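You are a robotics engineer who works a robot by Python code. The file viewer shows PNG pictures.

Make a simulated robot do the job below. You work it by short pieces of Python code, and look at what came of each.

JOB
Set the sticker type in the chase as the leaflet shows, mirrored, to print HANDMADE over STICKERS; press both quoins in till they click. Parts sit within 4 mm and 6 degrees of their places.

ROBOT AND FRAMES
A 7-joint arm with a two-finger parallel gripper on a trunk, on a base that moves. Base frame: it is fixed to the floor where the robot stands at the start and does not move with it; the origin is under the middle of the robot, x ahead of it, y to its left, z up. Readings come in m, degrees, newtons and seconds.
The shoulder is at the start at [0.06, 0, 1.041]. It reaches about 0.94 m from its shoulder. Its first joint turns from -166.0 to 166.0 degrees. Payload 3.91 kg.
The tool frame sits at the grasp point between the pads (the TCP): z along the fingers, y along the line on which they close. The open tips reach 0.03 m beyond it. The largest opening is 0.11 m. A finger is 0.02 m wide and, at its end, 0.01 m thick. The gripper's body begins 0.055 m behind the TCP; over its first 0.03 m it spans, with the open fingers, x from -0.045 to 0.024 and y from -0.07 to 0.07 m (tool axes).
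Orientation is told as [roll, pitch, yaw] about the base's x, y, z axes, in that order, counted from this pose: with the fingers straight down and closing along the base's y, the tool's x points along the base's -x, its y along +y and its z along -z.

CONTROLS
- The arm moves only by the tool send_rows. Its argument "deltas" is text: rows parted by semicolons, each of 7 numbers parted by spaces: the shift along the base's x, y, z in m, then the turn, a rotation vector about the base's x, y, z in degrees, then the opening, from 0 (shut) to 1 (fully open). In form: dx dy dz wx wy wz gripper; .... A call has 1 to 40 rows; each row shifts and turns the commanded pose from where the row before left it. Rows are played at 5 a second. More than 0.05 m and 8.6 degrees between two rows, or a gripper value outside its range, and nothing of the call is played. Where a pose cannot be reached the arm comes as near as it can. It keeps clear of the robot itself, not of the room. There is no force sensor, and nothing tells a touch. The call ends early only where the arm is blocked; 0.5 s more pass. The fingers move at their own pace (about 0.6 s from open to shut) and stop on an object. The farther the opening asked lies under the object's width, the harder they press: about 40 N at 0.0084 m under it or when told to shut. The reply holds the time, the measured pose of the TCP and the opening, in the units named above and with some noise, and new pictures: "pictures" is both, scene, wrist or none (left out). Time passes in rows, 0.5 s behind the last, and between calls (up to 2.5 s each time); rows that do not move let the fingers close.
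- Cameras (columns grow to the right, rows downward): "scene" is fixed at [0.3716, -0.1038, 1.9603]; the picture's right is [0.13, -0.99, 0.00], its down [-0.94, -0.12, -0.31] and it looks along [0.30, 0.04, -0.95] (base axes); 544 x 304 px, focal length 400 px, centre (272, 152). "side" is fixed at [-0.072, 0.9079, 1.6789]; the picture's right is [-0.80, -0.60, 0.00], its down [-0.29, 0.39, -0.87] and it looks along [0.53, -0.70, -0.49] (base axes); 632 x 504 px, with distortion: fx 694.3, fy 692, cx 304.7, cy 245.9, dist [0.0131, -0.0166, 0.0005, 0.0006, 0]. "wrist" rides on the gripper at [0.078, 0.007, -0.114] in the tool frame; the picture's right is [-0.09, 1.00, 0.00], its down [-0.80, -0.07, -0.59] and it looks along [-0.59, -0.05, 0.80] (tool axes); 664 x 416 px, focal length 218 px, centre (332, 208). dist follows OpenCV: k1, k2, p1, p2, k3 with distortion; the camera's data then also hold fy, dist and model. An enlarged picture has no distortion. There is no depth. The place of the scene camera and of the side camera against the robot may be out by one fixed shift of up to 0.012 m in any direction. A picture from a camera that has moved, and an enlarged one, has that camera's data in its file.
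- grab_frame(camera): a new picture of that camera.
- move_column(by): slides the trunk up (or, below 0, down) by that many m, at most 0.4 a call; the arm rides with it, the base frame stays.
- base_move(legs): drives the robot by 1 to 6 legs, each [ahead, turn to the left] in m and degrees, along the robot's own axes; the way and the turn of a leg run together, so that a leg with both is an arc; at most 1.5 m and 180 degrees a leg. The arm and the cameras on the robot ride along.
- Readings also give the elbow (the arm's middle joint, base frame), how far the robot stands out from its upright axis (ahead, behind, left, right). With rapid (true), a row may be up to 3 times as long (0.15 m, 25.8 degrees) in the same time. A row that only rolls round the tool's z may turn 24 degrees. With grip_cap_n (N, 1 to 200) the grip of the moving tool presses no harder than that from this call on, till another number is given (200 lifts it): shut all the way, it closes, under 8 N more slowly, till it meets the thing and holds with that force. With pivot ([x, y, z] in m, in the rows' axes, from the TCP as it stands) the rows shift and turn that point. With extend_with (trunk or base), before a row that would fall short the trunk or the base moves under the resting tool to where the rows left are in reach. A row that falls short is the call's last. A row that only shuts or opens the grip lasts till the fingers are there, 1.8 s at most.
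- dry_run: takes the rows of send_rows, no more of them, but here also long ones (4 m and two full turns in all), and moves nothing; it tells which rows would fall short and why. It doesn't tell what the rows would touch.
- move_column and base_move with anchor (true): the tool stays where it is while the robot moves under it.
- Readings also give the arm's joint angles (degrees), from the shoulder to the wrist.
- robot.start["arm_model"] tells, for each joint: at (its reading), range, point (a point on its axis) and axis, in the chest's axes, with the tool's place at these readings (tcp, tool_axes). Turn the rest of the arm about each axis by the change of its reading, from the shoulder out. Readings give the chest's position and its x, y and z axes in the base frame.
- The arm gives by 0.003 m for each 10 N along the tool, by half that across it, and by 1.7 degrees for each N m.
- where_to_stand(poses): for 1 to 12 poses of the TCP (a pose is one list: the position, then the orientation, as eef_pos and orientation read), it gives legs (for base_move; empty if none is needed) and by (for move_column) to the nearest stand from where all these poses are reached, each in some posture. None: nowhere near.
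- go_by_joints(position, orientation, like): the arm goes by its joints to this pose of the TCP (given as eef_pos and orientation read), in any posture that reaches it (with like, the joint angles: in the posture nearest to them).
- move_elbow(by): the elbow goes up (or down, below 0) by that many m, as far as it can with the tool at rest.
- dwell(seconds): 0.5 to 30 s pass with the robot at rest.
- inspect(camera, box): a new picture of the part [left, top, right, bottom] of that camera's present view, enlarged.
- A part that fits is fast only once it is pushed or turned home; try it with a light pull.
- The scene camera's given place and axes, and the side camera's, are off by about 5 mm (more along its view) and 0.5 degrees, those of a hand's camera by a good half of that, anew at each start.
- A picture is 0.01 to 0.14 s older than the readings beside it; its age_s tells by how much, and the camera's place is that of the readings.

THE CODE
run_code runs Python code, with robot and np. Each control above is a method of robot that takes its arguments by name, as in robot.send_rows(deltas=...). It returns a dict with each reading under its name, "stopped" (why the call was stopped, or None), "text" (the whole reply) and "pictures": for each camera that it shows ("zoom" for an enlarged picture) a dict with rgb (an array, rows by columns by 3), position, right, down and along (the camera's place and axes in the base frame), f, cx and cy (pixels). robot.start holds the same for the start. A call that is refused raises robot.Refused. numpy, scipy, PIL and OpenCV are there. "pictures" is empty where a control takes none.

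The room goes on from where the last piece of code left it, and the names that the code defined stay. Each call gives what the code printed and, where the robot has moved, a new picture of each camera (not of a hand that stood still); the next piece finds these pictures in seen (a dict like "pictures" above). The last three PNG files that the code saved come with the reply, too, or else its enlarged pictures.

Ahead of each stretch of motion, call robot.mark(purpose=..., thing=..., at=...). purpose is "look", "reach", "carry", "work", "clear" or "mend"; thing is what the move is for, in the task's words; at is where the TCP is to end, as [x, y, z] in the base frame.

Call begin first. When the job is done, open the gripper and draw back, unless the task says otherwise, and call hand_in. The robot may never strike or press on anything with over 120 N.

Request:
begin()

```text
The code runs in /workdir/runs/start0.
clock: 0.0
eef_pos: [0.2356, -0.2539, 1.1079]
orientation: [0.0, 0.1, 0.1]
opening: 0.1099
joint angles: [23.7, -11.0, -27.4, 123.8, -5.5, 66.0, -48.4]
elbow: [0.0154, 0.0046, 1.4197]
trunk travel left (down, up): [-0.486, 0.124]
robot x, y, heading: [0.0015, -0.0023, 0.1]
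stands out: [0.292, 0.25, 0.258, 0.323]
chest position: [-0.0001, -0.0002, 1.0401]
chest axes: [[1.0, 0.0, 0.0], [0.0, 1.0, 0.0], [0.0, 0.0, 1.0]]
at 0 s; pictures: scene, wrist, side
```

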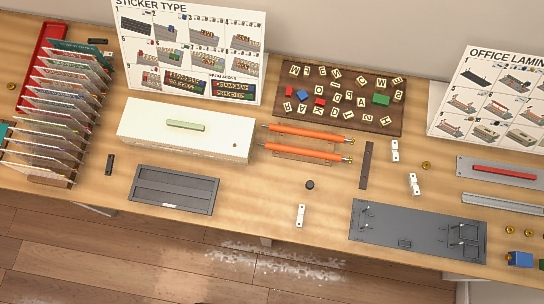

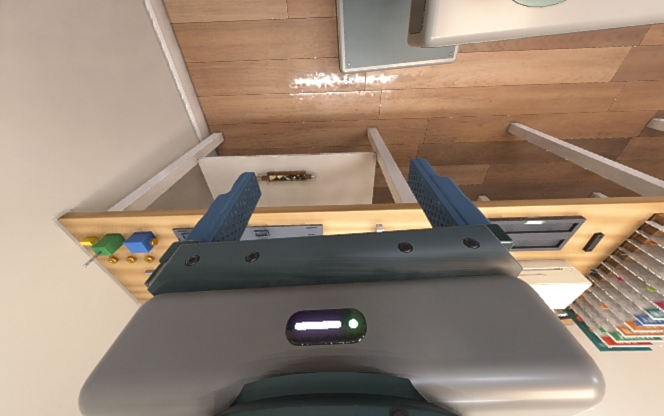

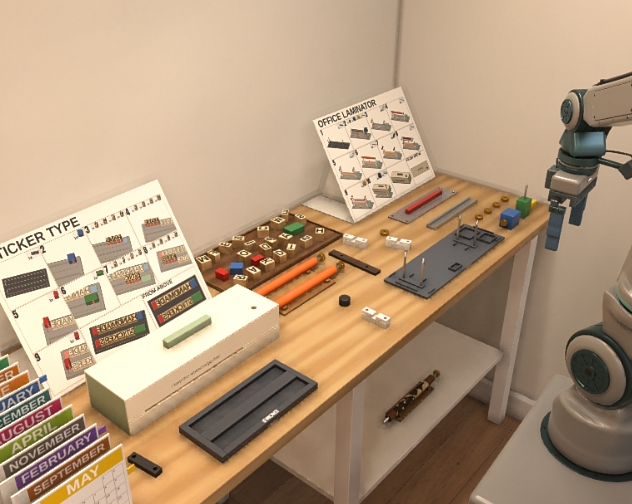

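```python
from PIL import Image
import cv2
def sv(p,name):
    Image.fromarray(p['rgb']).save(name)
print(robot.start.keys())
r=robot.inspect(camera='scene',box=[105,0,275,110]); print(r['text']); sv(r['pictures']['zoom'],'a.png'); print(r['pictures']['zoom']['rgb'].shape)
r=robot.inspect(camera='scene',box=[265,50,415,145]); sv(r['pictures']['zoom'],'b.png')
r=robot.inspect(camera='side',box=[0,170,220,400]); sv(r['pictures']['zoom'],'c.png')
print({k:v for k,v in r['pictures']['zoom'].items() if k!='rgb'})
print(robot.start['arm_model'])
```

```text
dict_keys(['stopped', 'text', 'clock', 'eef_pos', 'orientation', 'opening', 'joint angles', 'elbow', 'trunk travel left (down, up)', 'robot x, y, heading', 'stands out', 'chest position', 'chest axes', 'pictures', 'arm_model'])
2.76 times; it has an f, cx and cy of its own
(304, 544, 3)
{'position': array([-0.072 ,  0.9079,  1.6789]), 'right': array([-0.7989, -0.6015,  0.    ]), 'down': array([-0.2924,  0.3884, -0.8739]), 'along': array([ 0.5256, -0.6981, -0.4862]), 'f': 1518.2, 'cx': 720.1, 'cy': 166.5, 'age_s': 0.063}
{'at': [23.68, -10.95, -27.43, 123.81, -5.5, 66.04, -48.44], 'range': [[-164.0, 164.0], [-84.0, 118.0], [-147.0, 147.0], [2.0, 147.0], [-164.0, 164.0], [-115.0, 115.0], [-172.0, 172.0]], 'point': [[0.06, 0.0, -0.1599], [0.06, 0.0, 0.0001], [0.0402, 0.0087, 0.112], [0.0171, -0.0002, 0.3795], [0.0924, -0.0906, 0.3684], [0.2367, -0.2534, 0.2717], [0.2366, -0.2534, 0.2017]], 'axis': [[0.0, 0.0, -1.0], [0.4016, 0.9158, 0.0], [-0.174, 0.0763, 0.9818], [0.7707, 0.6312, 0.0875], [0.6062, -0.6838, -0.4062], [0.7483, 0.6634, 0.0], [-0.0001, 0.0, -1.0]], 'slides': [False, False, False, False, False, False, False], 'tcp': [0.2366, -0.2534, 0.0667], 'tool_axes': [[-1.0, 0.0001, 0.0001], [0.0001, 1.0, 0.0], [-0.0001, 0.0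, -1.0]]}
at 0 s; pictures: a.png, b.png, c.png
```

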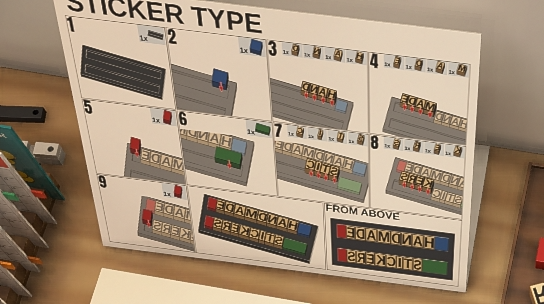

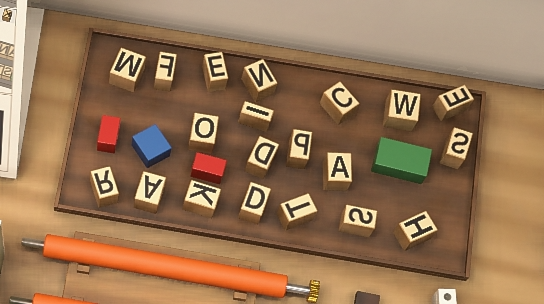

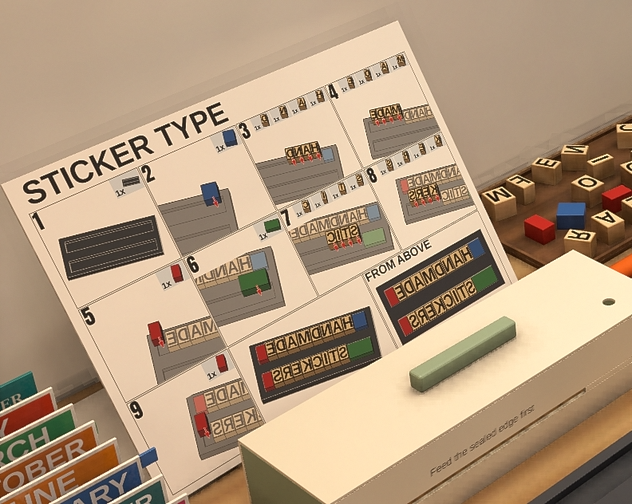

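```python
def zoom(cam,box,name,up=2):
    r=robot.inspect(camera=cam,box=box); p=r['pictures']['zoom']
    im=Image.fromarray(p['rgb']); 
    if up!=1: im=im.resize((int(im.width*up),int(im.height*up)),Image.LANCZOS)
    im.save(name); return p
zoom('scene',[160,55,265,110],'a.png')
zoom('side',[0,200,105,290],'b.png')
zoom('side',[80,185,185,275],'c.png')
```

```text
at 0 s; pictures: a.png, b.png, c.png
```

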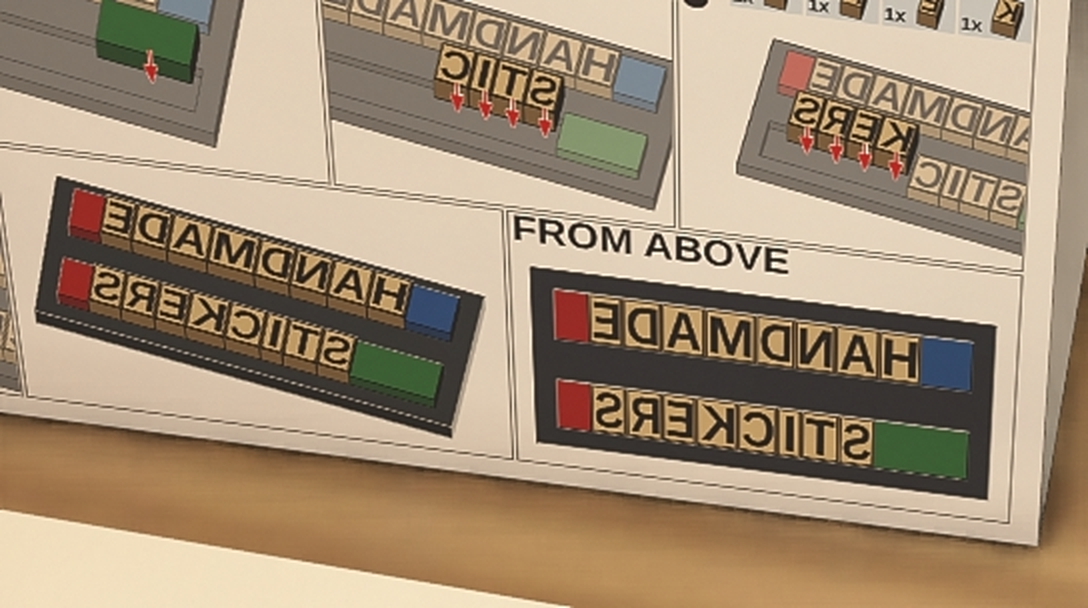

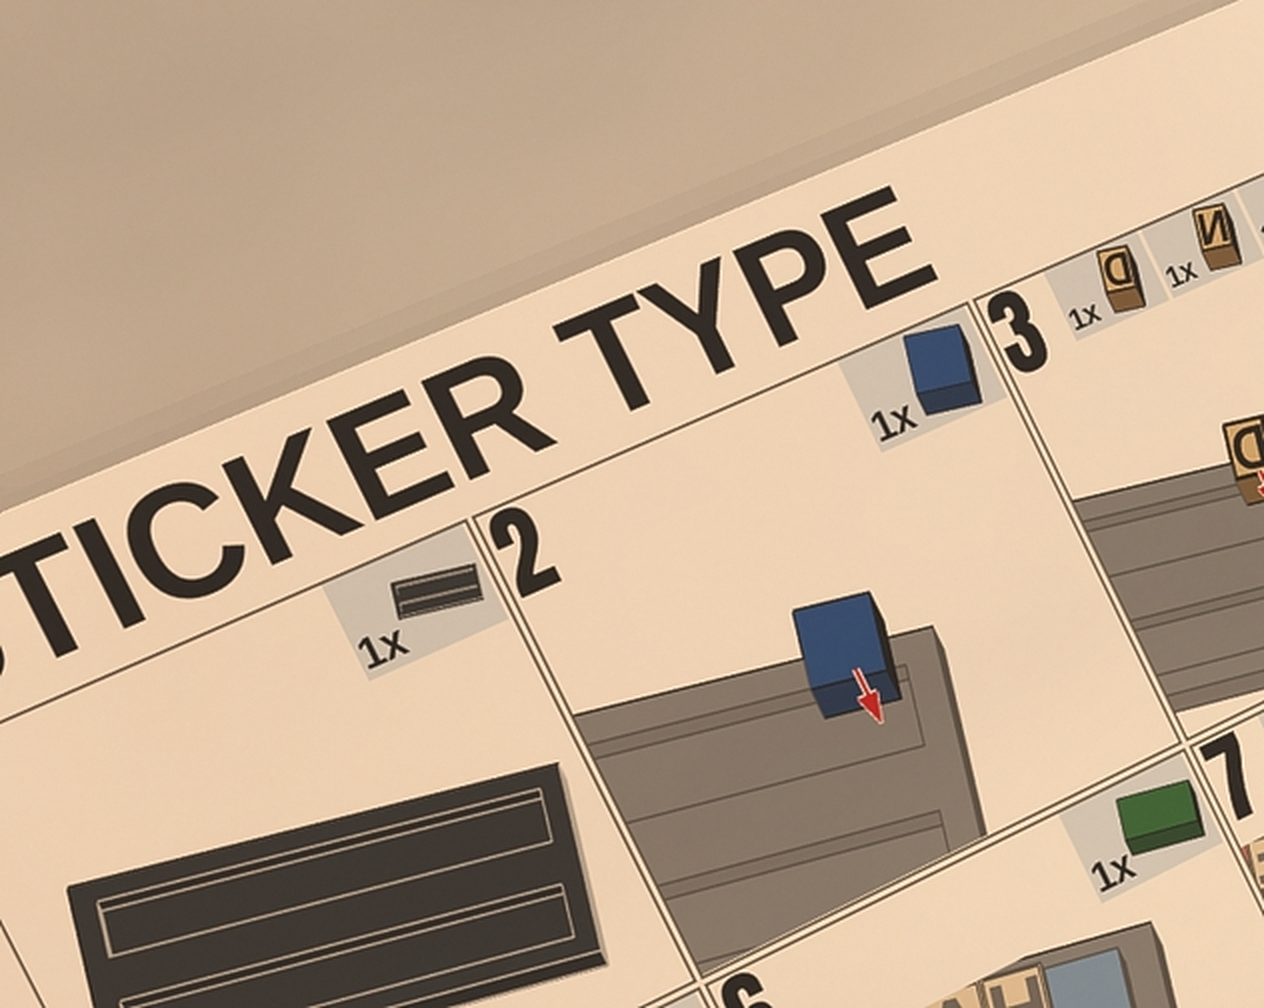

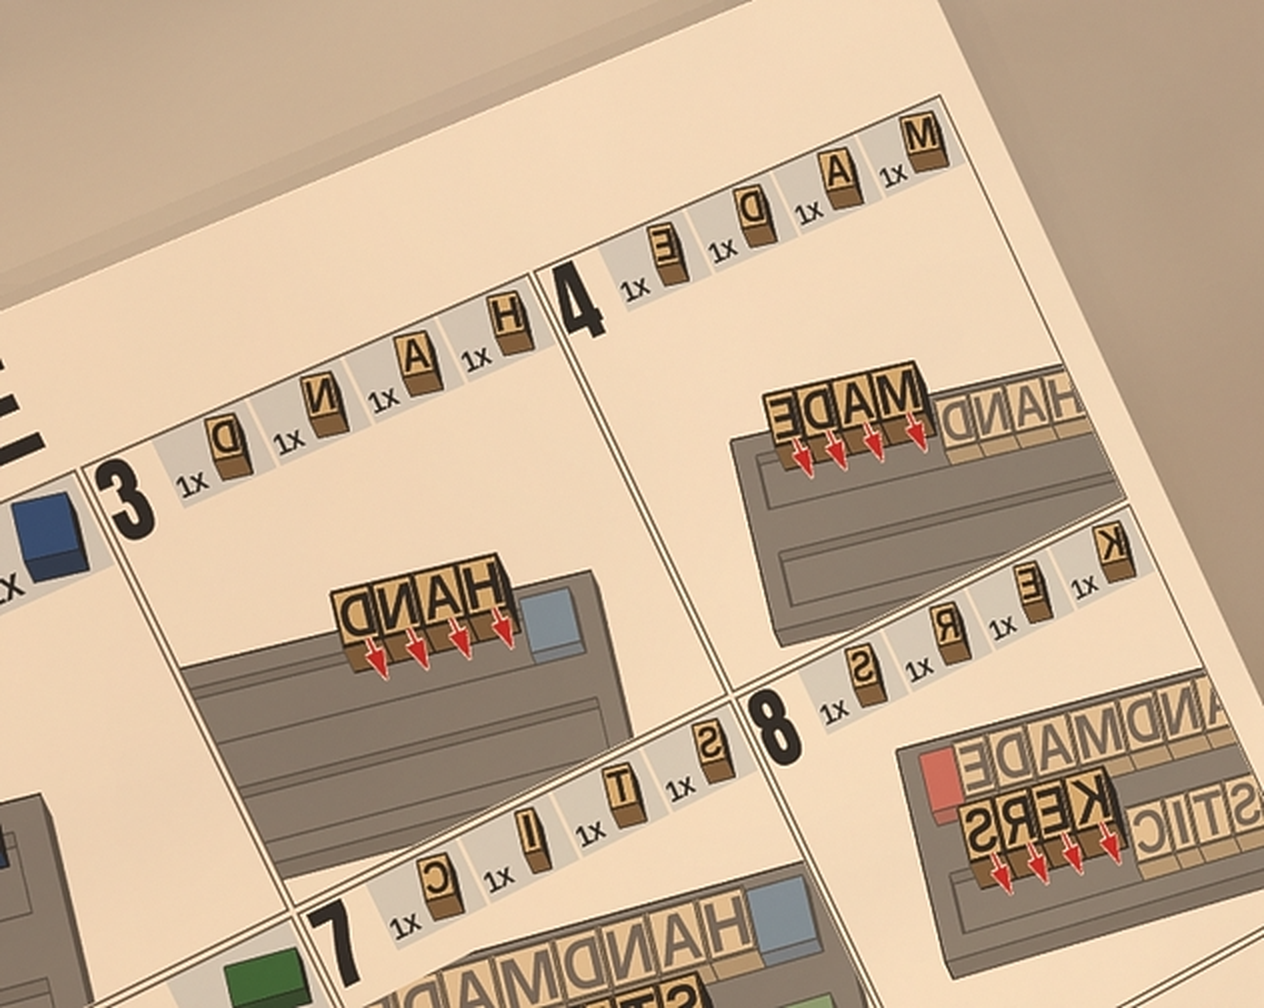

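```python
zoom('side',[30,265,135,385],'a.png')
zoom('side',[105,250,210,350],'b.png')
zoom('scene',[120,155,230,220],'c.png')
```

```text
at 0 s; pictures: a.png, b.png, c.png
```

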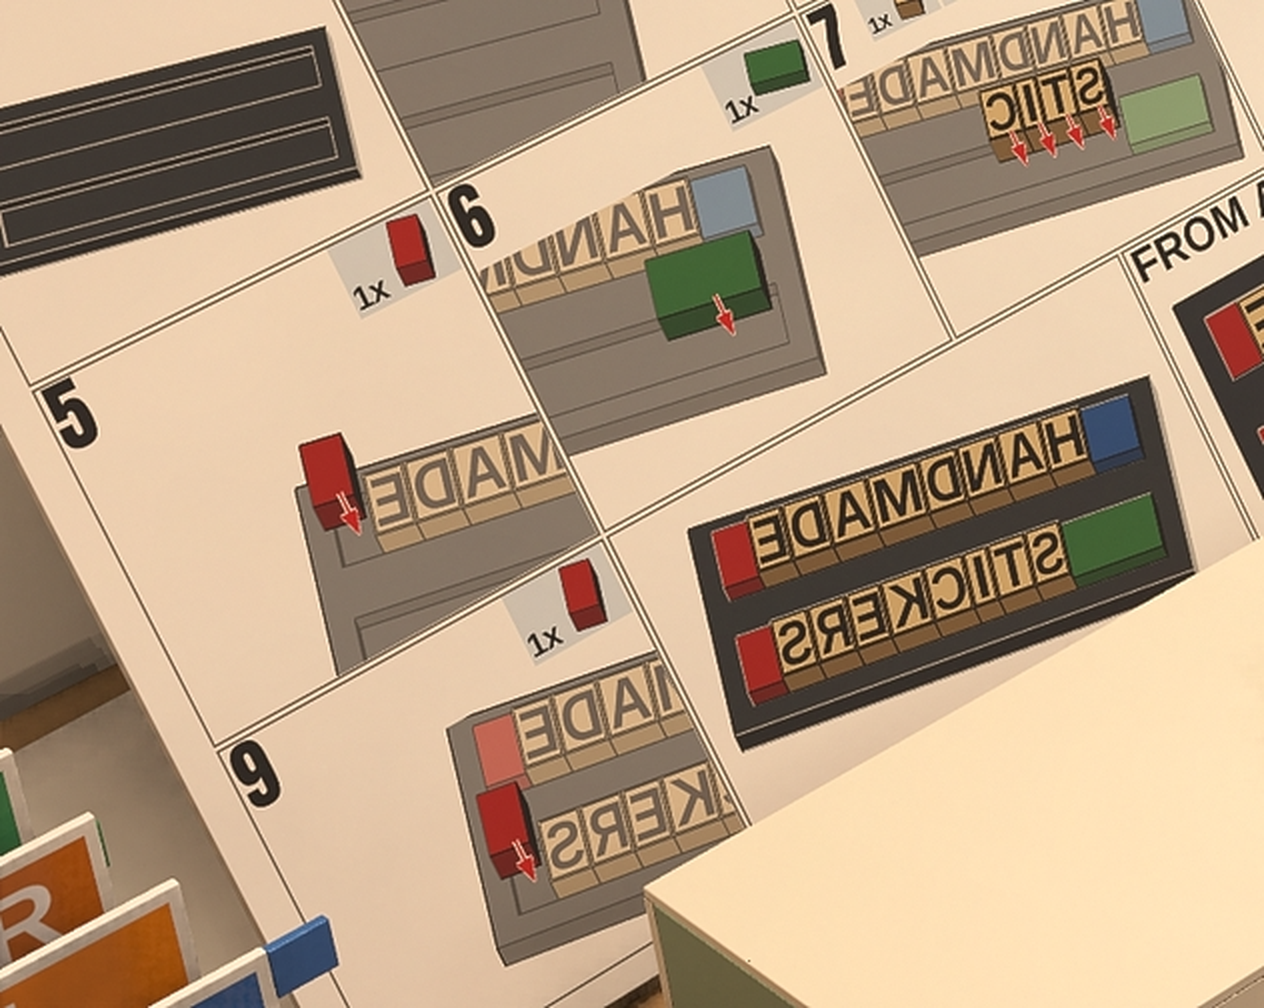

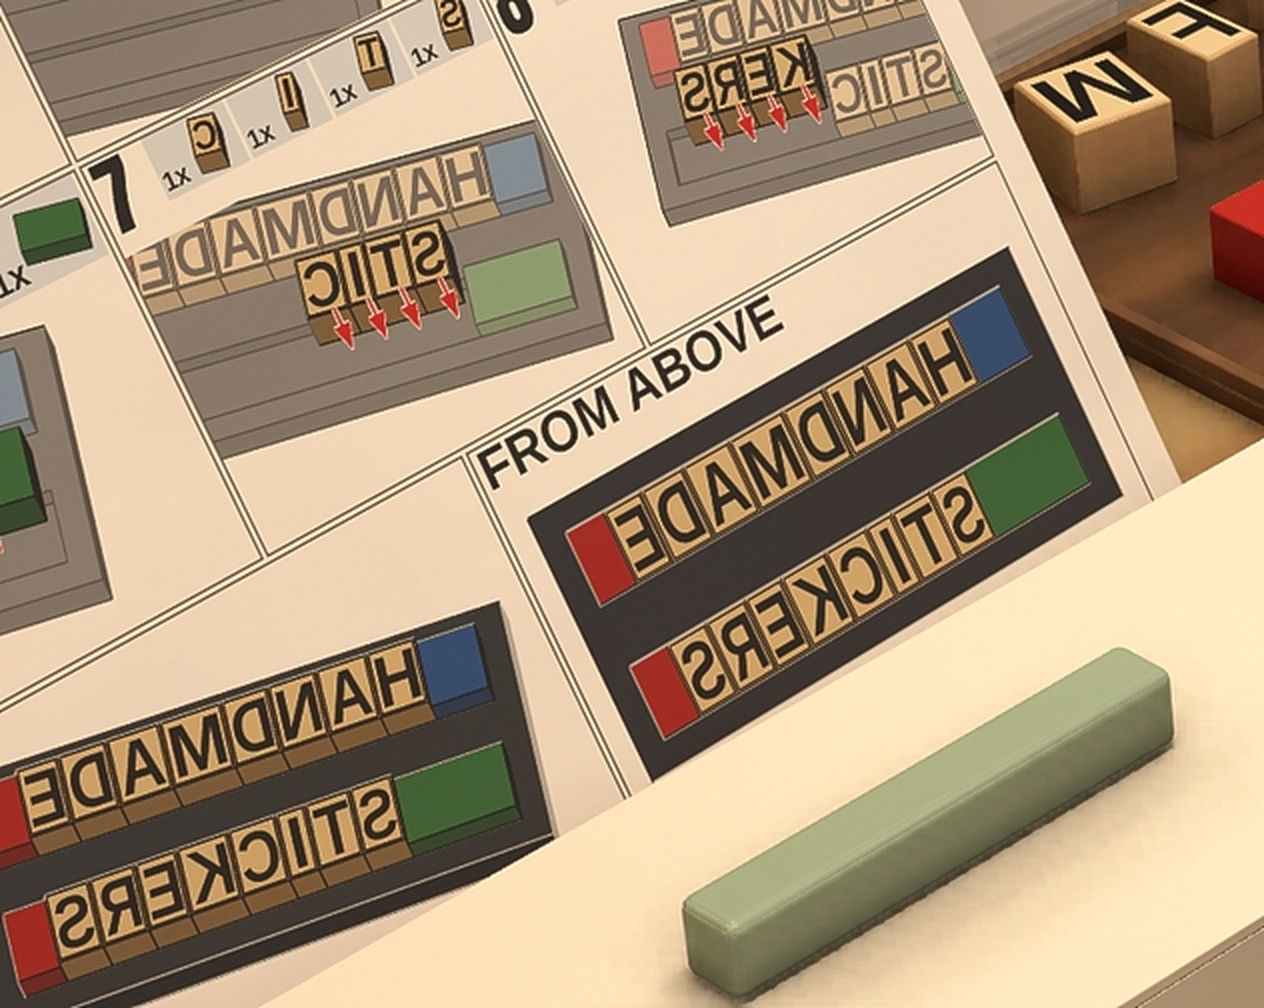

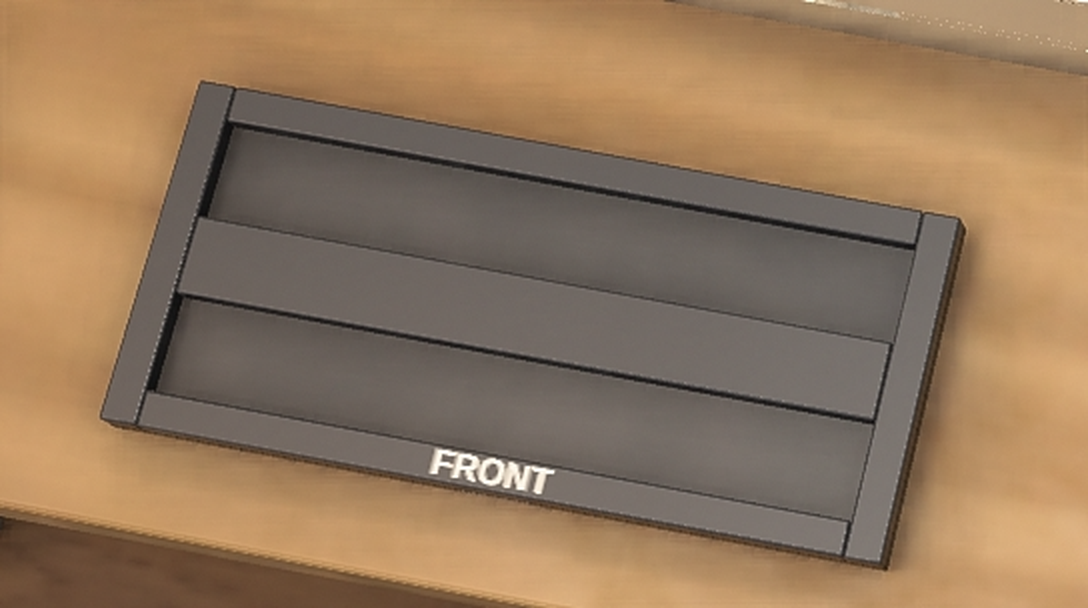

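```python
zs1=zoom('scene',[275,55,345,125],'a.png')
zs2=zoom('scene',[335,65,410,140],'b.png')
zs3=zoom('side',[190,215,295,299],'c.png')
```

```text
at 0 s; pictures: a.png, b.png, c.png
```

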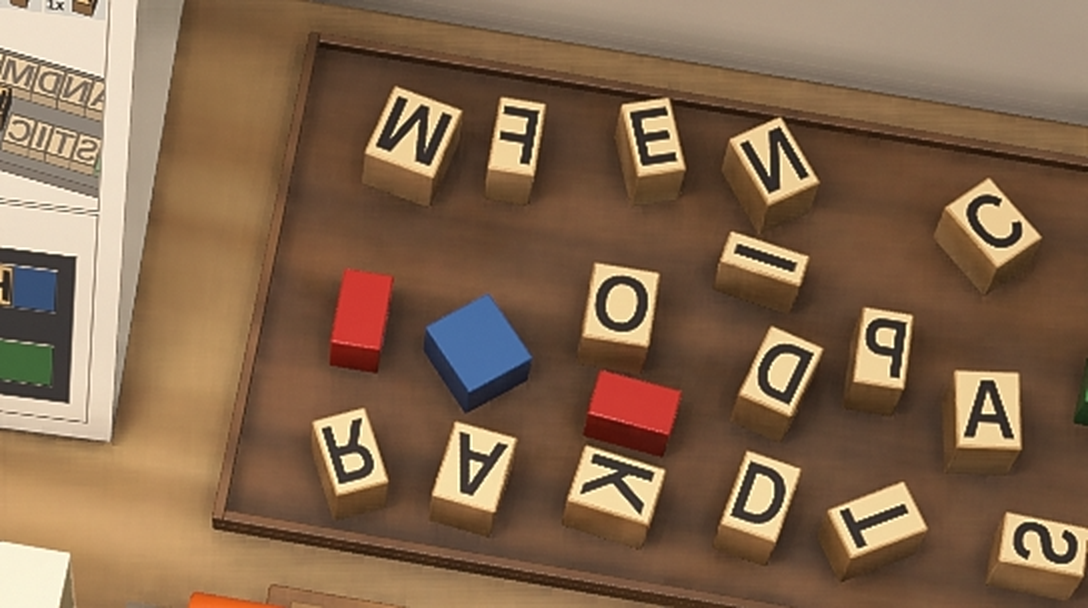

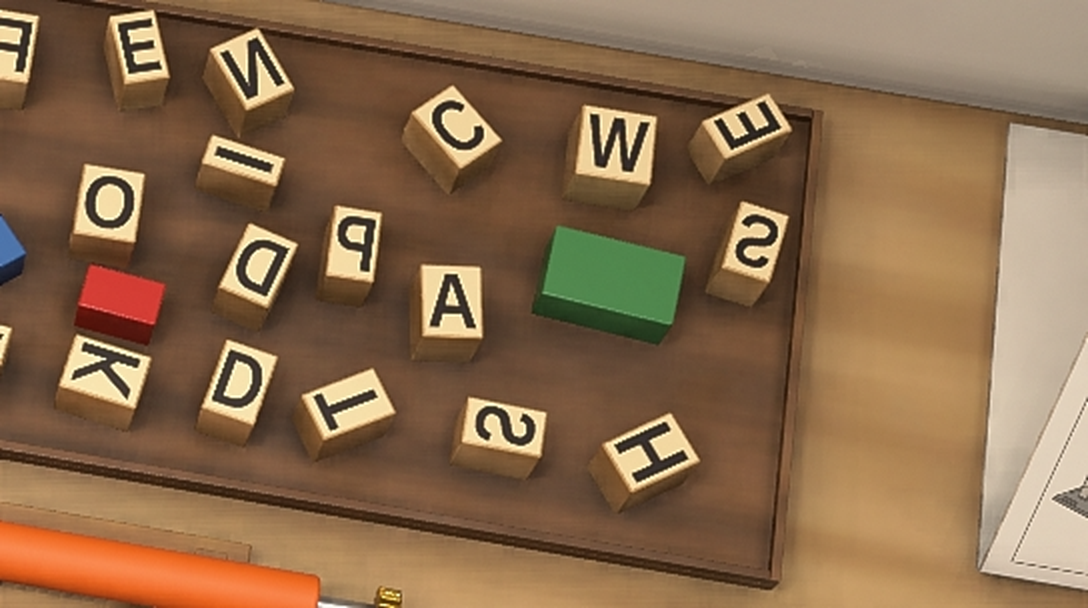

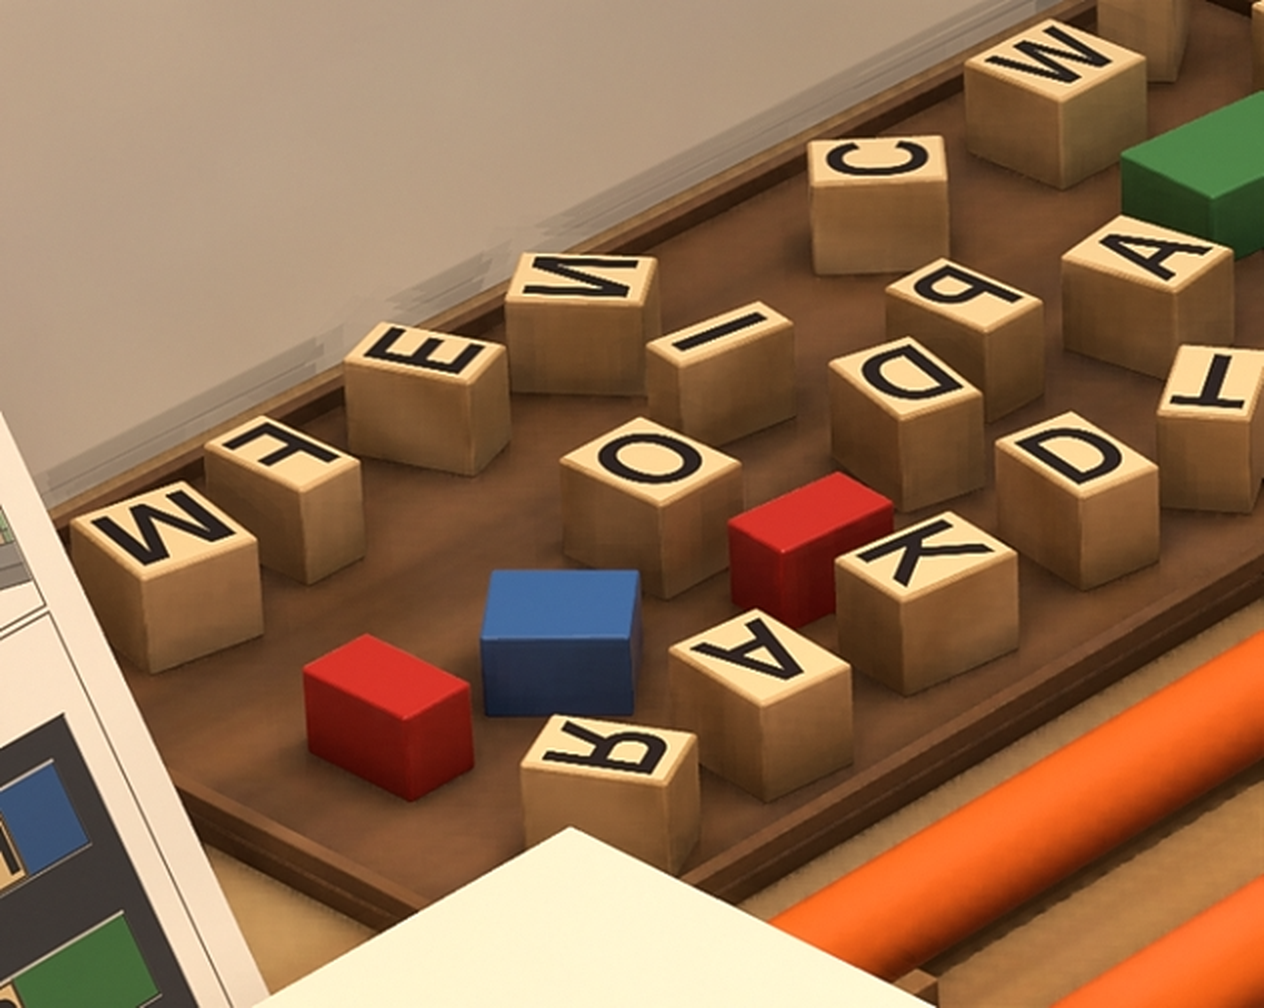

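```python
def ray(p,u,v):
    d=np.array(p['along'])+np.array(p['right'])*(u-p['cx'])/p['f']+np.array(p['down'])*(v-p['cy'])/p.get('fy',p['f'])
    return np.array(p['position']),d/np.linalg.norm(d)
def onz(p,u,v,z):
    o,d=ray(p,u,v); return o+d*(z-o[2])/d[2]
def proj(p,X):
    X=np.asarray(X,float)-np.array(p['position'])
    zz=X@np.array(p['along'])
    return np.stack([p['cx']+p['f']*(X@np.array(p['right']))/zz,p['cy']+p.get('fy',p['f'])*(X@np.array(p['down']))/zz],-1)
def tri(obs):
    A=np.zeros((3,3));b=np.zeros(3)
    for p,u,v in obs:
        o,d=ray(p,u,v);M=np.eye(3)-np.outer(d,d);A+=M;b+=M@o
    X=np.linalg.solve(A,b)
    return X,[np.linalg.norm(np.cross(X-ray(p,u,v)[0],ray(p,u,v)[1])) for p,u,v in obs]
zc1=zoom('scene',[125,162,223,217],'a.png')
zc2=zoom('side',[172,350,324,470],'b.png')
zs4=zoom('side',[250,195,355,279],'c.png')
for z in (zc1,zc2,zs1,zs2,zs3,zs4): print({k:v for k,v in z.items() if k!='rgb'})
```

```text
{'position': array([ 0.3716, -0.1038,  1.9603]), 'right': array([ 0.1263, -0.992 ,  0.    ]), 'down': array([-0.944 , -0.1202, -0.3072]), 'along': array([ 0.3047,  0.0388, -0.9516]), 'f': 2212.6, 'cx': 813.7, 'cy': -55.3, 'age_s': 0.053}
{'position': array([-0.072 ,  0.9079,  1.6789]), 'right': array([-0.7989, -0.6015,  0.    ]), 'down': array([-0.2924,  0.3884, -0.8739]), 'along': array([ 0.5256, -0.6981, -0.4862]), 'f': 2887.8, 'cx': 551.6, 'cy': -431.8, 'age_s': 0.063}
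{'position': array([ 0.3716, -0.1038,  1.9603]), 'right': array([ 0.1263, -0.992 ,  0.    ]), 'down': array([-0.944 , -0.1202, -0.3072]), 'along': array([ 0.3047,  0.0388, -0.9516]), 'f': 1738.5, 'cx': 107.0, 'cy': 421.3, 'age_s': 0.053}
{'position': array([ 0.3716, -0.1038,  1.9603]), 'right': array([ 0.1263, -0.992 ,  0.    ]), 'down': array([-0.944 , -0.1202, -0.3072]), 'along': array([ 0.3047,  0.0388, -0.9516]), 'f': 1622.6, 'cx': -135.4, 'cy': 352.6, 'age_s': 0.053}
{'position': array([-0.072 ,  0.9079,  1.6789]), 'right': array([-0.7989, -0.6015,  0.    ]), 'down': array([-0.2924,  0.3884, -0.8739]), 'along': array([ 0.5256, -0.6981, -0.4862]), 'f': 4156.1, 'cx': 688.3, 'cy': 185.6, 'age_s': 0.063}
{'position': array([-0.072 ,  0.9079,  1.6789]), 'right': array([-0.7989, -0.6015,  0.    ]), 'down': array([-0.2924,  0.3884, -0.8739]), 'along': array([ 0.5256, -0.6981, -0.4862]), 'f': 4156.1, 'cx': 329.1, 'cy': 305.6, 'age_s': 0.063}
at 0 s; pictures: a.png, b.png, c.png
```

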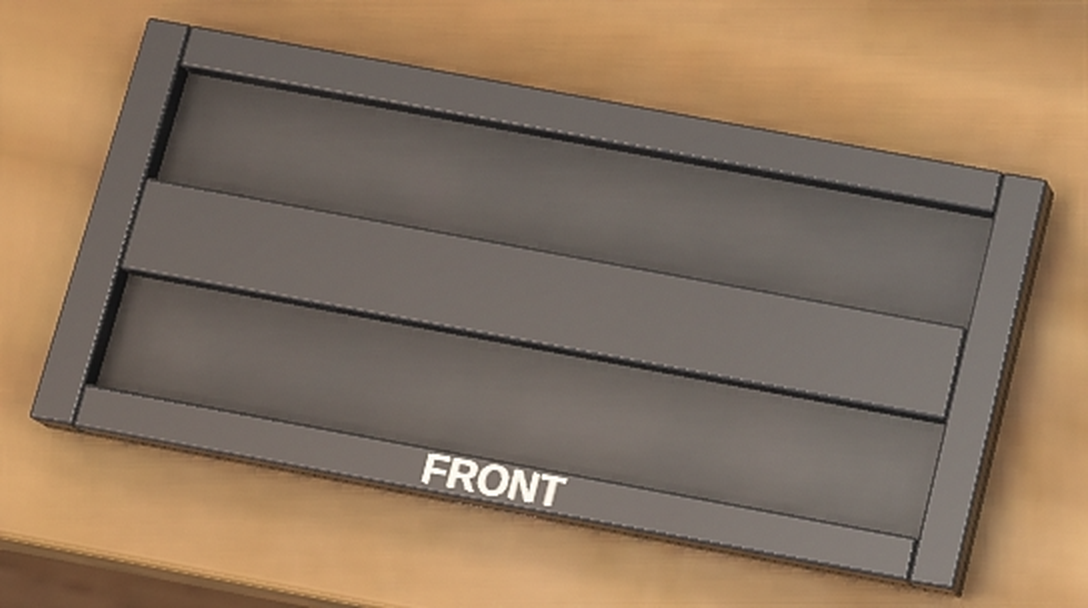

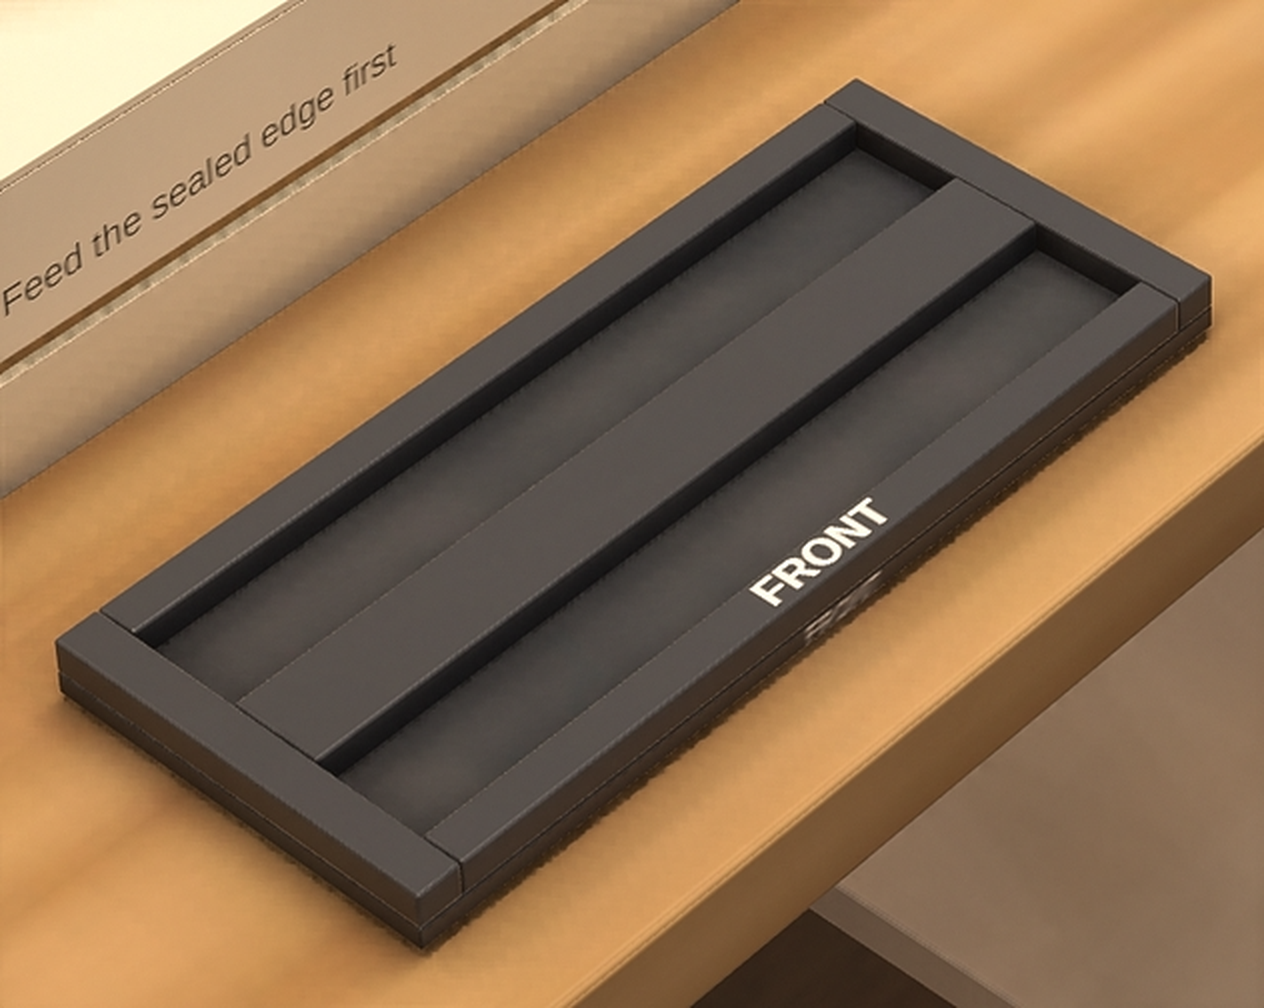

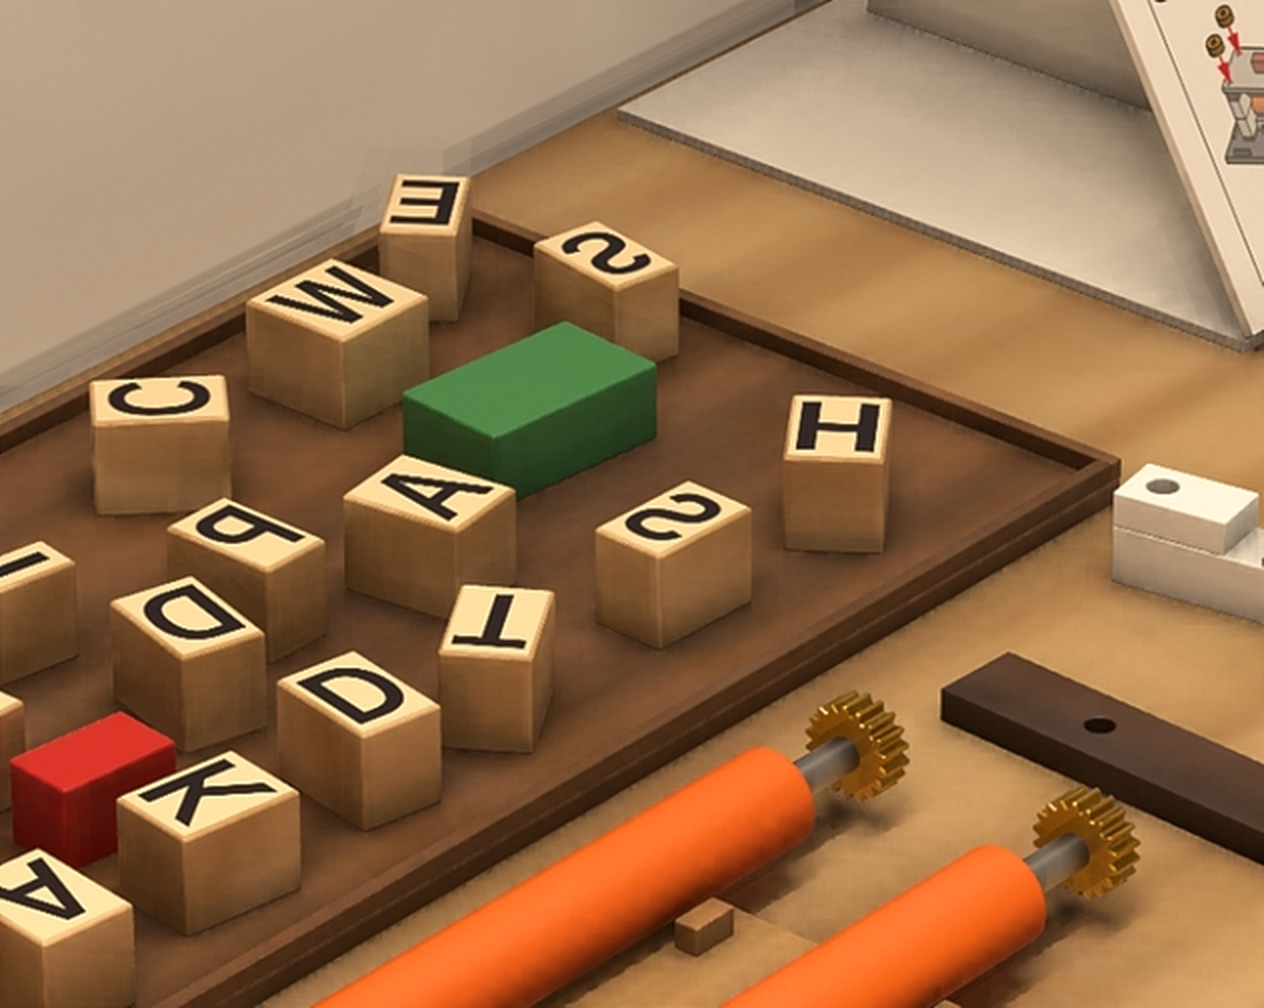

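```python
np.set_printoptions(precision=4,suppress=True,linewidth=160)
ch={'BL':((149,18),(57,640)),'BR':((1046,181),(856,79)),'FR':((954,587),(1211,277)),'FL':((31,415),(418,895)),
 'c1BL':((181,67),(134,631)),'c1BR':((995,213),(857,123)),'c1FR':((964,328),(951,177)),'c1FL':((148,178),(238,705)),
 'c2BL':((122,268),(319,761)),'c2BR':((945,418),(1034,224)),'c2FR':((918,539),(1139,283)),'c2FL':((86,384),(427,837))}
for k,(a,b) in ch.items():
    X,e=tri([(zc1,a[0]/2,a[1]/2),(zc2,b[0]/2,b[1]/2)]); print(k,X,np.array(e))
print()
for k,a,b in [('blue',(488,294),(639,571)),('blue',(425,340),(490,571)),('blue',(467,393),(482,638)),('blue',(531,353),(640,638)),('M',(398,87),(187,481)),('K',(582,447),(837,558)),('K',(665,465),(951,511)),('red',(346,269),(305,666)),('red',(393,274),(367,635)),('red',(381,346),(470,684)),('red',(332,341),(408,717))]:
    X,e=tri([(zs1,a[0]/2,a[1]/2),(zs3,b[0]/2,b[1]/2)]); print(k,X,np.array(e))
```

```text
BL [0.6441 0.3259 0.8262] [0.0055 0.0055]
BR [0.6301 0.0817 0.8247] [0.006 0.006]
FR [0.5219 0.0878 0.8234] [0.0056 0.0056]
FL [0.5359 0.3325 0.8257] [0.005 0.005]
c1BL [0.6324 0.3146 0.8265] [0.005 0.005]
c1BR [0.62   0.0937 0.8241] [0.0059 0.0059]
c1FR [0.589  0.0967 0.8249] [0.0053 0.0053]
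c1FL [0.6013 0.3165 0.8257] [0.0055 0.0055]
c2BL [0.5769 0.3179 0.8256] [0.0053 0.0053]
c2BR [0.5647 0.0975 0.8239] [0.0057 0.0057]
c2FR [0.5332 0.0992 0.8236] [0.0053 0.0053]
c2FL [0.5454 0.3201 0.8256] [0.0054 0.0054]

blue [ 0.9228 -0.1376  0.8457] [0.0206 0.0206]
blue [ 0.9164 -0.1103  0.8522] [0.0034 0.0034]
blue [ 0.9204 -0.1232  0.825 ] [0.0061 0.0061]
blue [ 0.9258 -0.1522  0.817 ] [0.0111 0.0111]
M [ 0.9988 -0.0953  0.8577] [0.0157 0.0157]
K [ 0.8844 -0.1712  0.8396] [0.0075 0.0075]
K [ 0.8808 -0.2012  0.8382] [0.0085 0.0085]
red [ 0.9447 -0.081   0.8363] [0.0073 0.0073]
red [ 0.9448 -0.0981  0.8354] [0.0078 0.0078]
red [ 0.9163 -0.097   0.8349] [0.0078 0.0078]
red [ 0.9159 -0.0793  0.8359] [0.0074 0.0074]
at 0 s; pictures: none, as the robot has not moved
```

```python
S0=robot.start['pictures']
for k in S0: print(k,{a:b for a,b in S0[k].items() if a!='rgb'})
Image.fromarray(S0['wrist']['rgb']).resize((1328,832),Image.LANCZOS).save('a.png')
zg0=zoom('side',[510,170,615,254],'b.png')
Image.fromarray(S0['side']['rgb']).resize((1264,1008),Image.LANCZOS).save('c.png')
```

```text
scene {'position': array([ 0.3716, -0.1038,  1.9603]), 'right': array([ 0.1263, -0.992 ,  0.    ]), 'down': array([-0.944 , -0.1202, -0.3072]), 'along': array([ 0.3047,  0.0388, -0.9516]), 'f': 400.3, 'cx': 272.0, 'cy': 152.0, 'age_s': 0.053}
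wrist {'position': array([ 0.1587, -0.2459,  1.2214]), 'right': array([0.0876, 0.9961, 0.0006]), 'down': array([ 0.8019, -0.0709,  0.5932]), 'along': array([ 0.591 , -0.0514, -0.805 ]), 'f': 218.0, 'cx': 332.0, 'cy': 208.0, 'age_s': 0.032}
side {'position': array([-0.072 ,  0.9079,  1.6789]), 'right': array([-0.7989, -0.6015,  0.    ]), 'down': array([-0.2924,  0.3884, -0.8739]), 'along': array([ 0.5256, -0.6981, -0.4862]), 'f': 694.3, 'cx': 304.7, 'cy': 245.9, 'fy': 692.0, 'dist': array([ 0.0131, -0.0166,  0.0005,  0.0006,  0.    ]), 'model': 'radial', 'age_s': 0.063}
at 0 s; pictures: a.png, b.png, c.png
```

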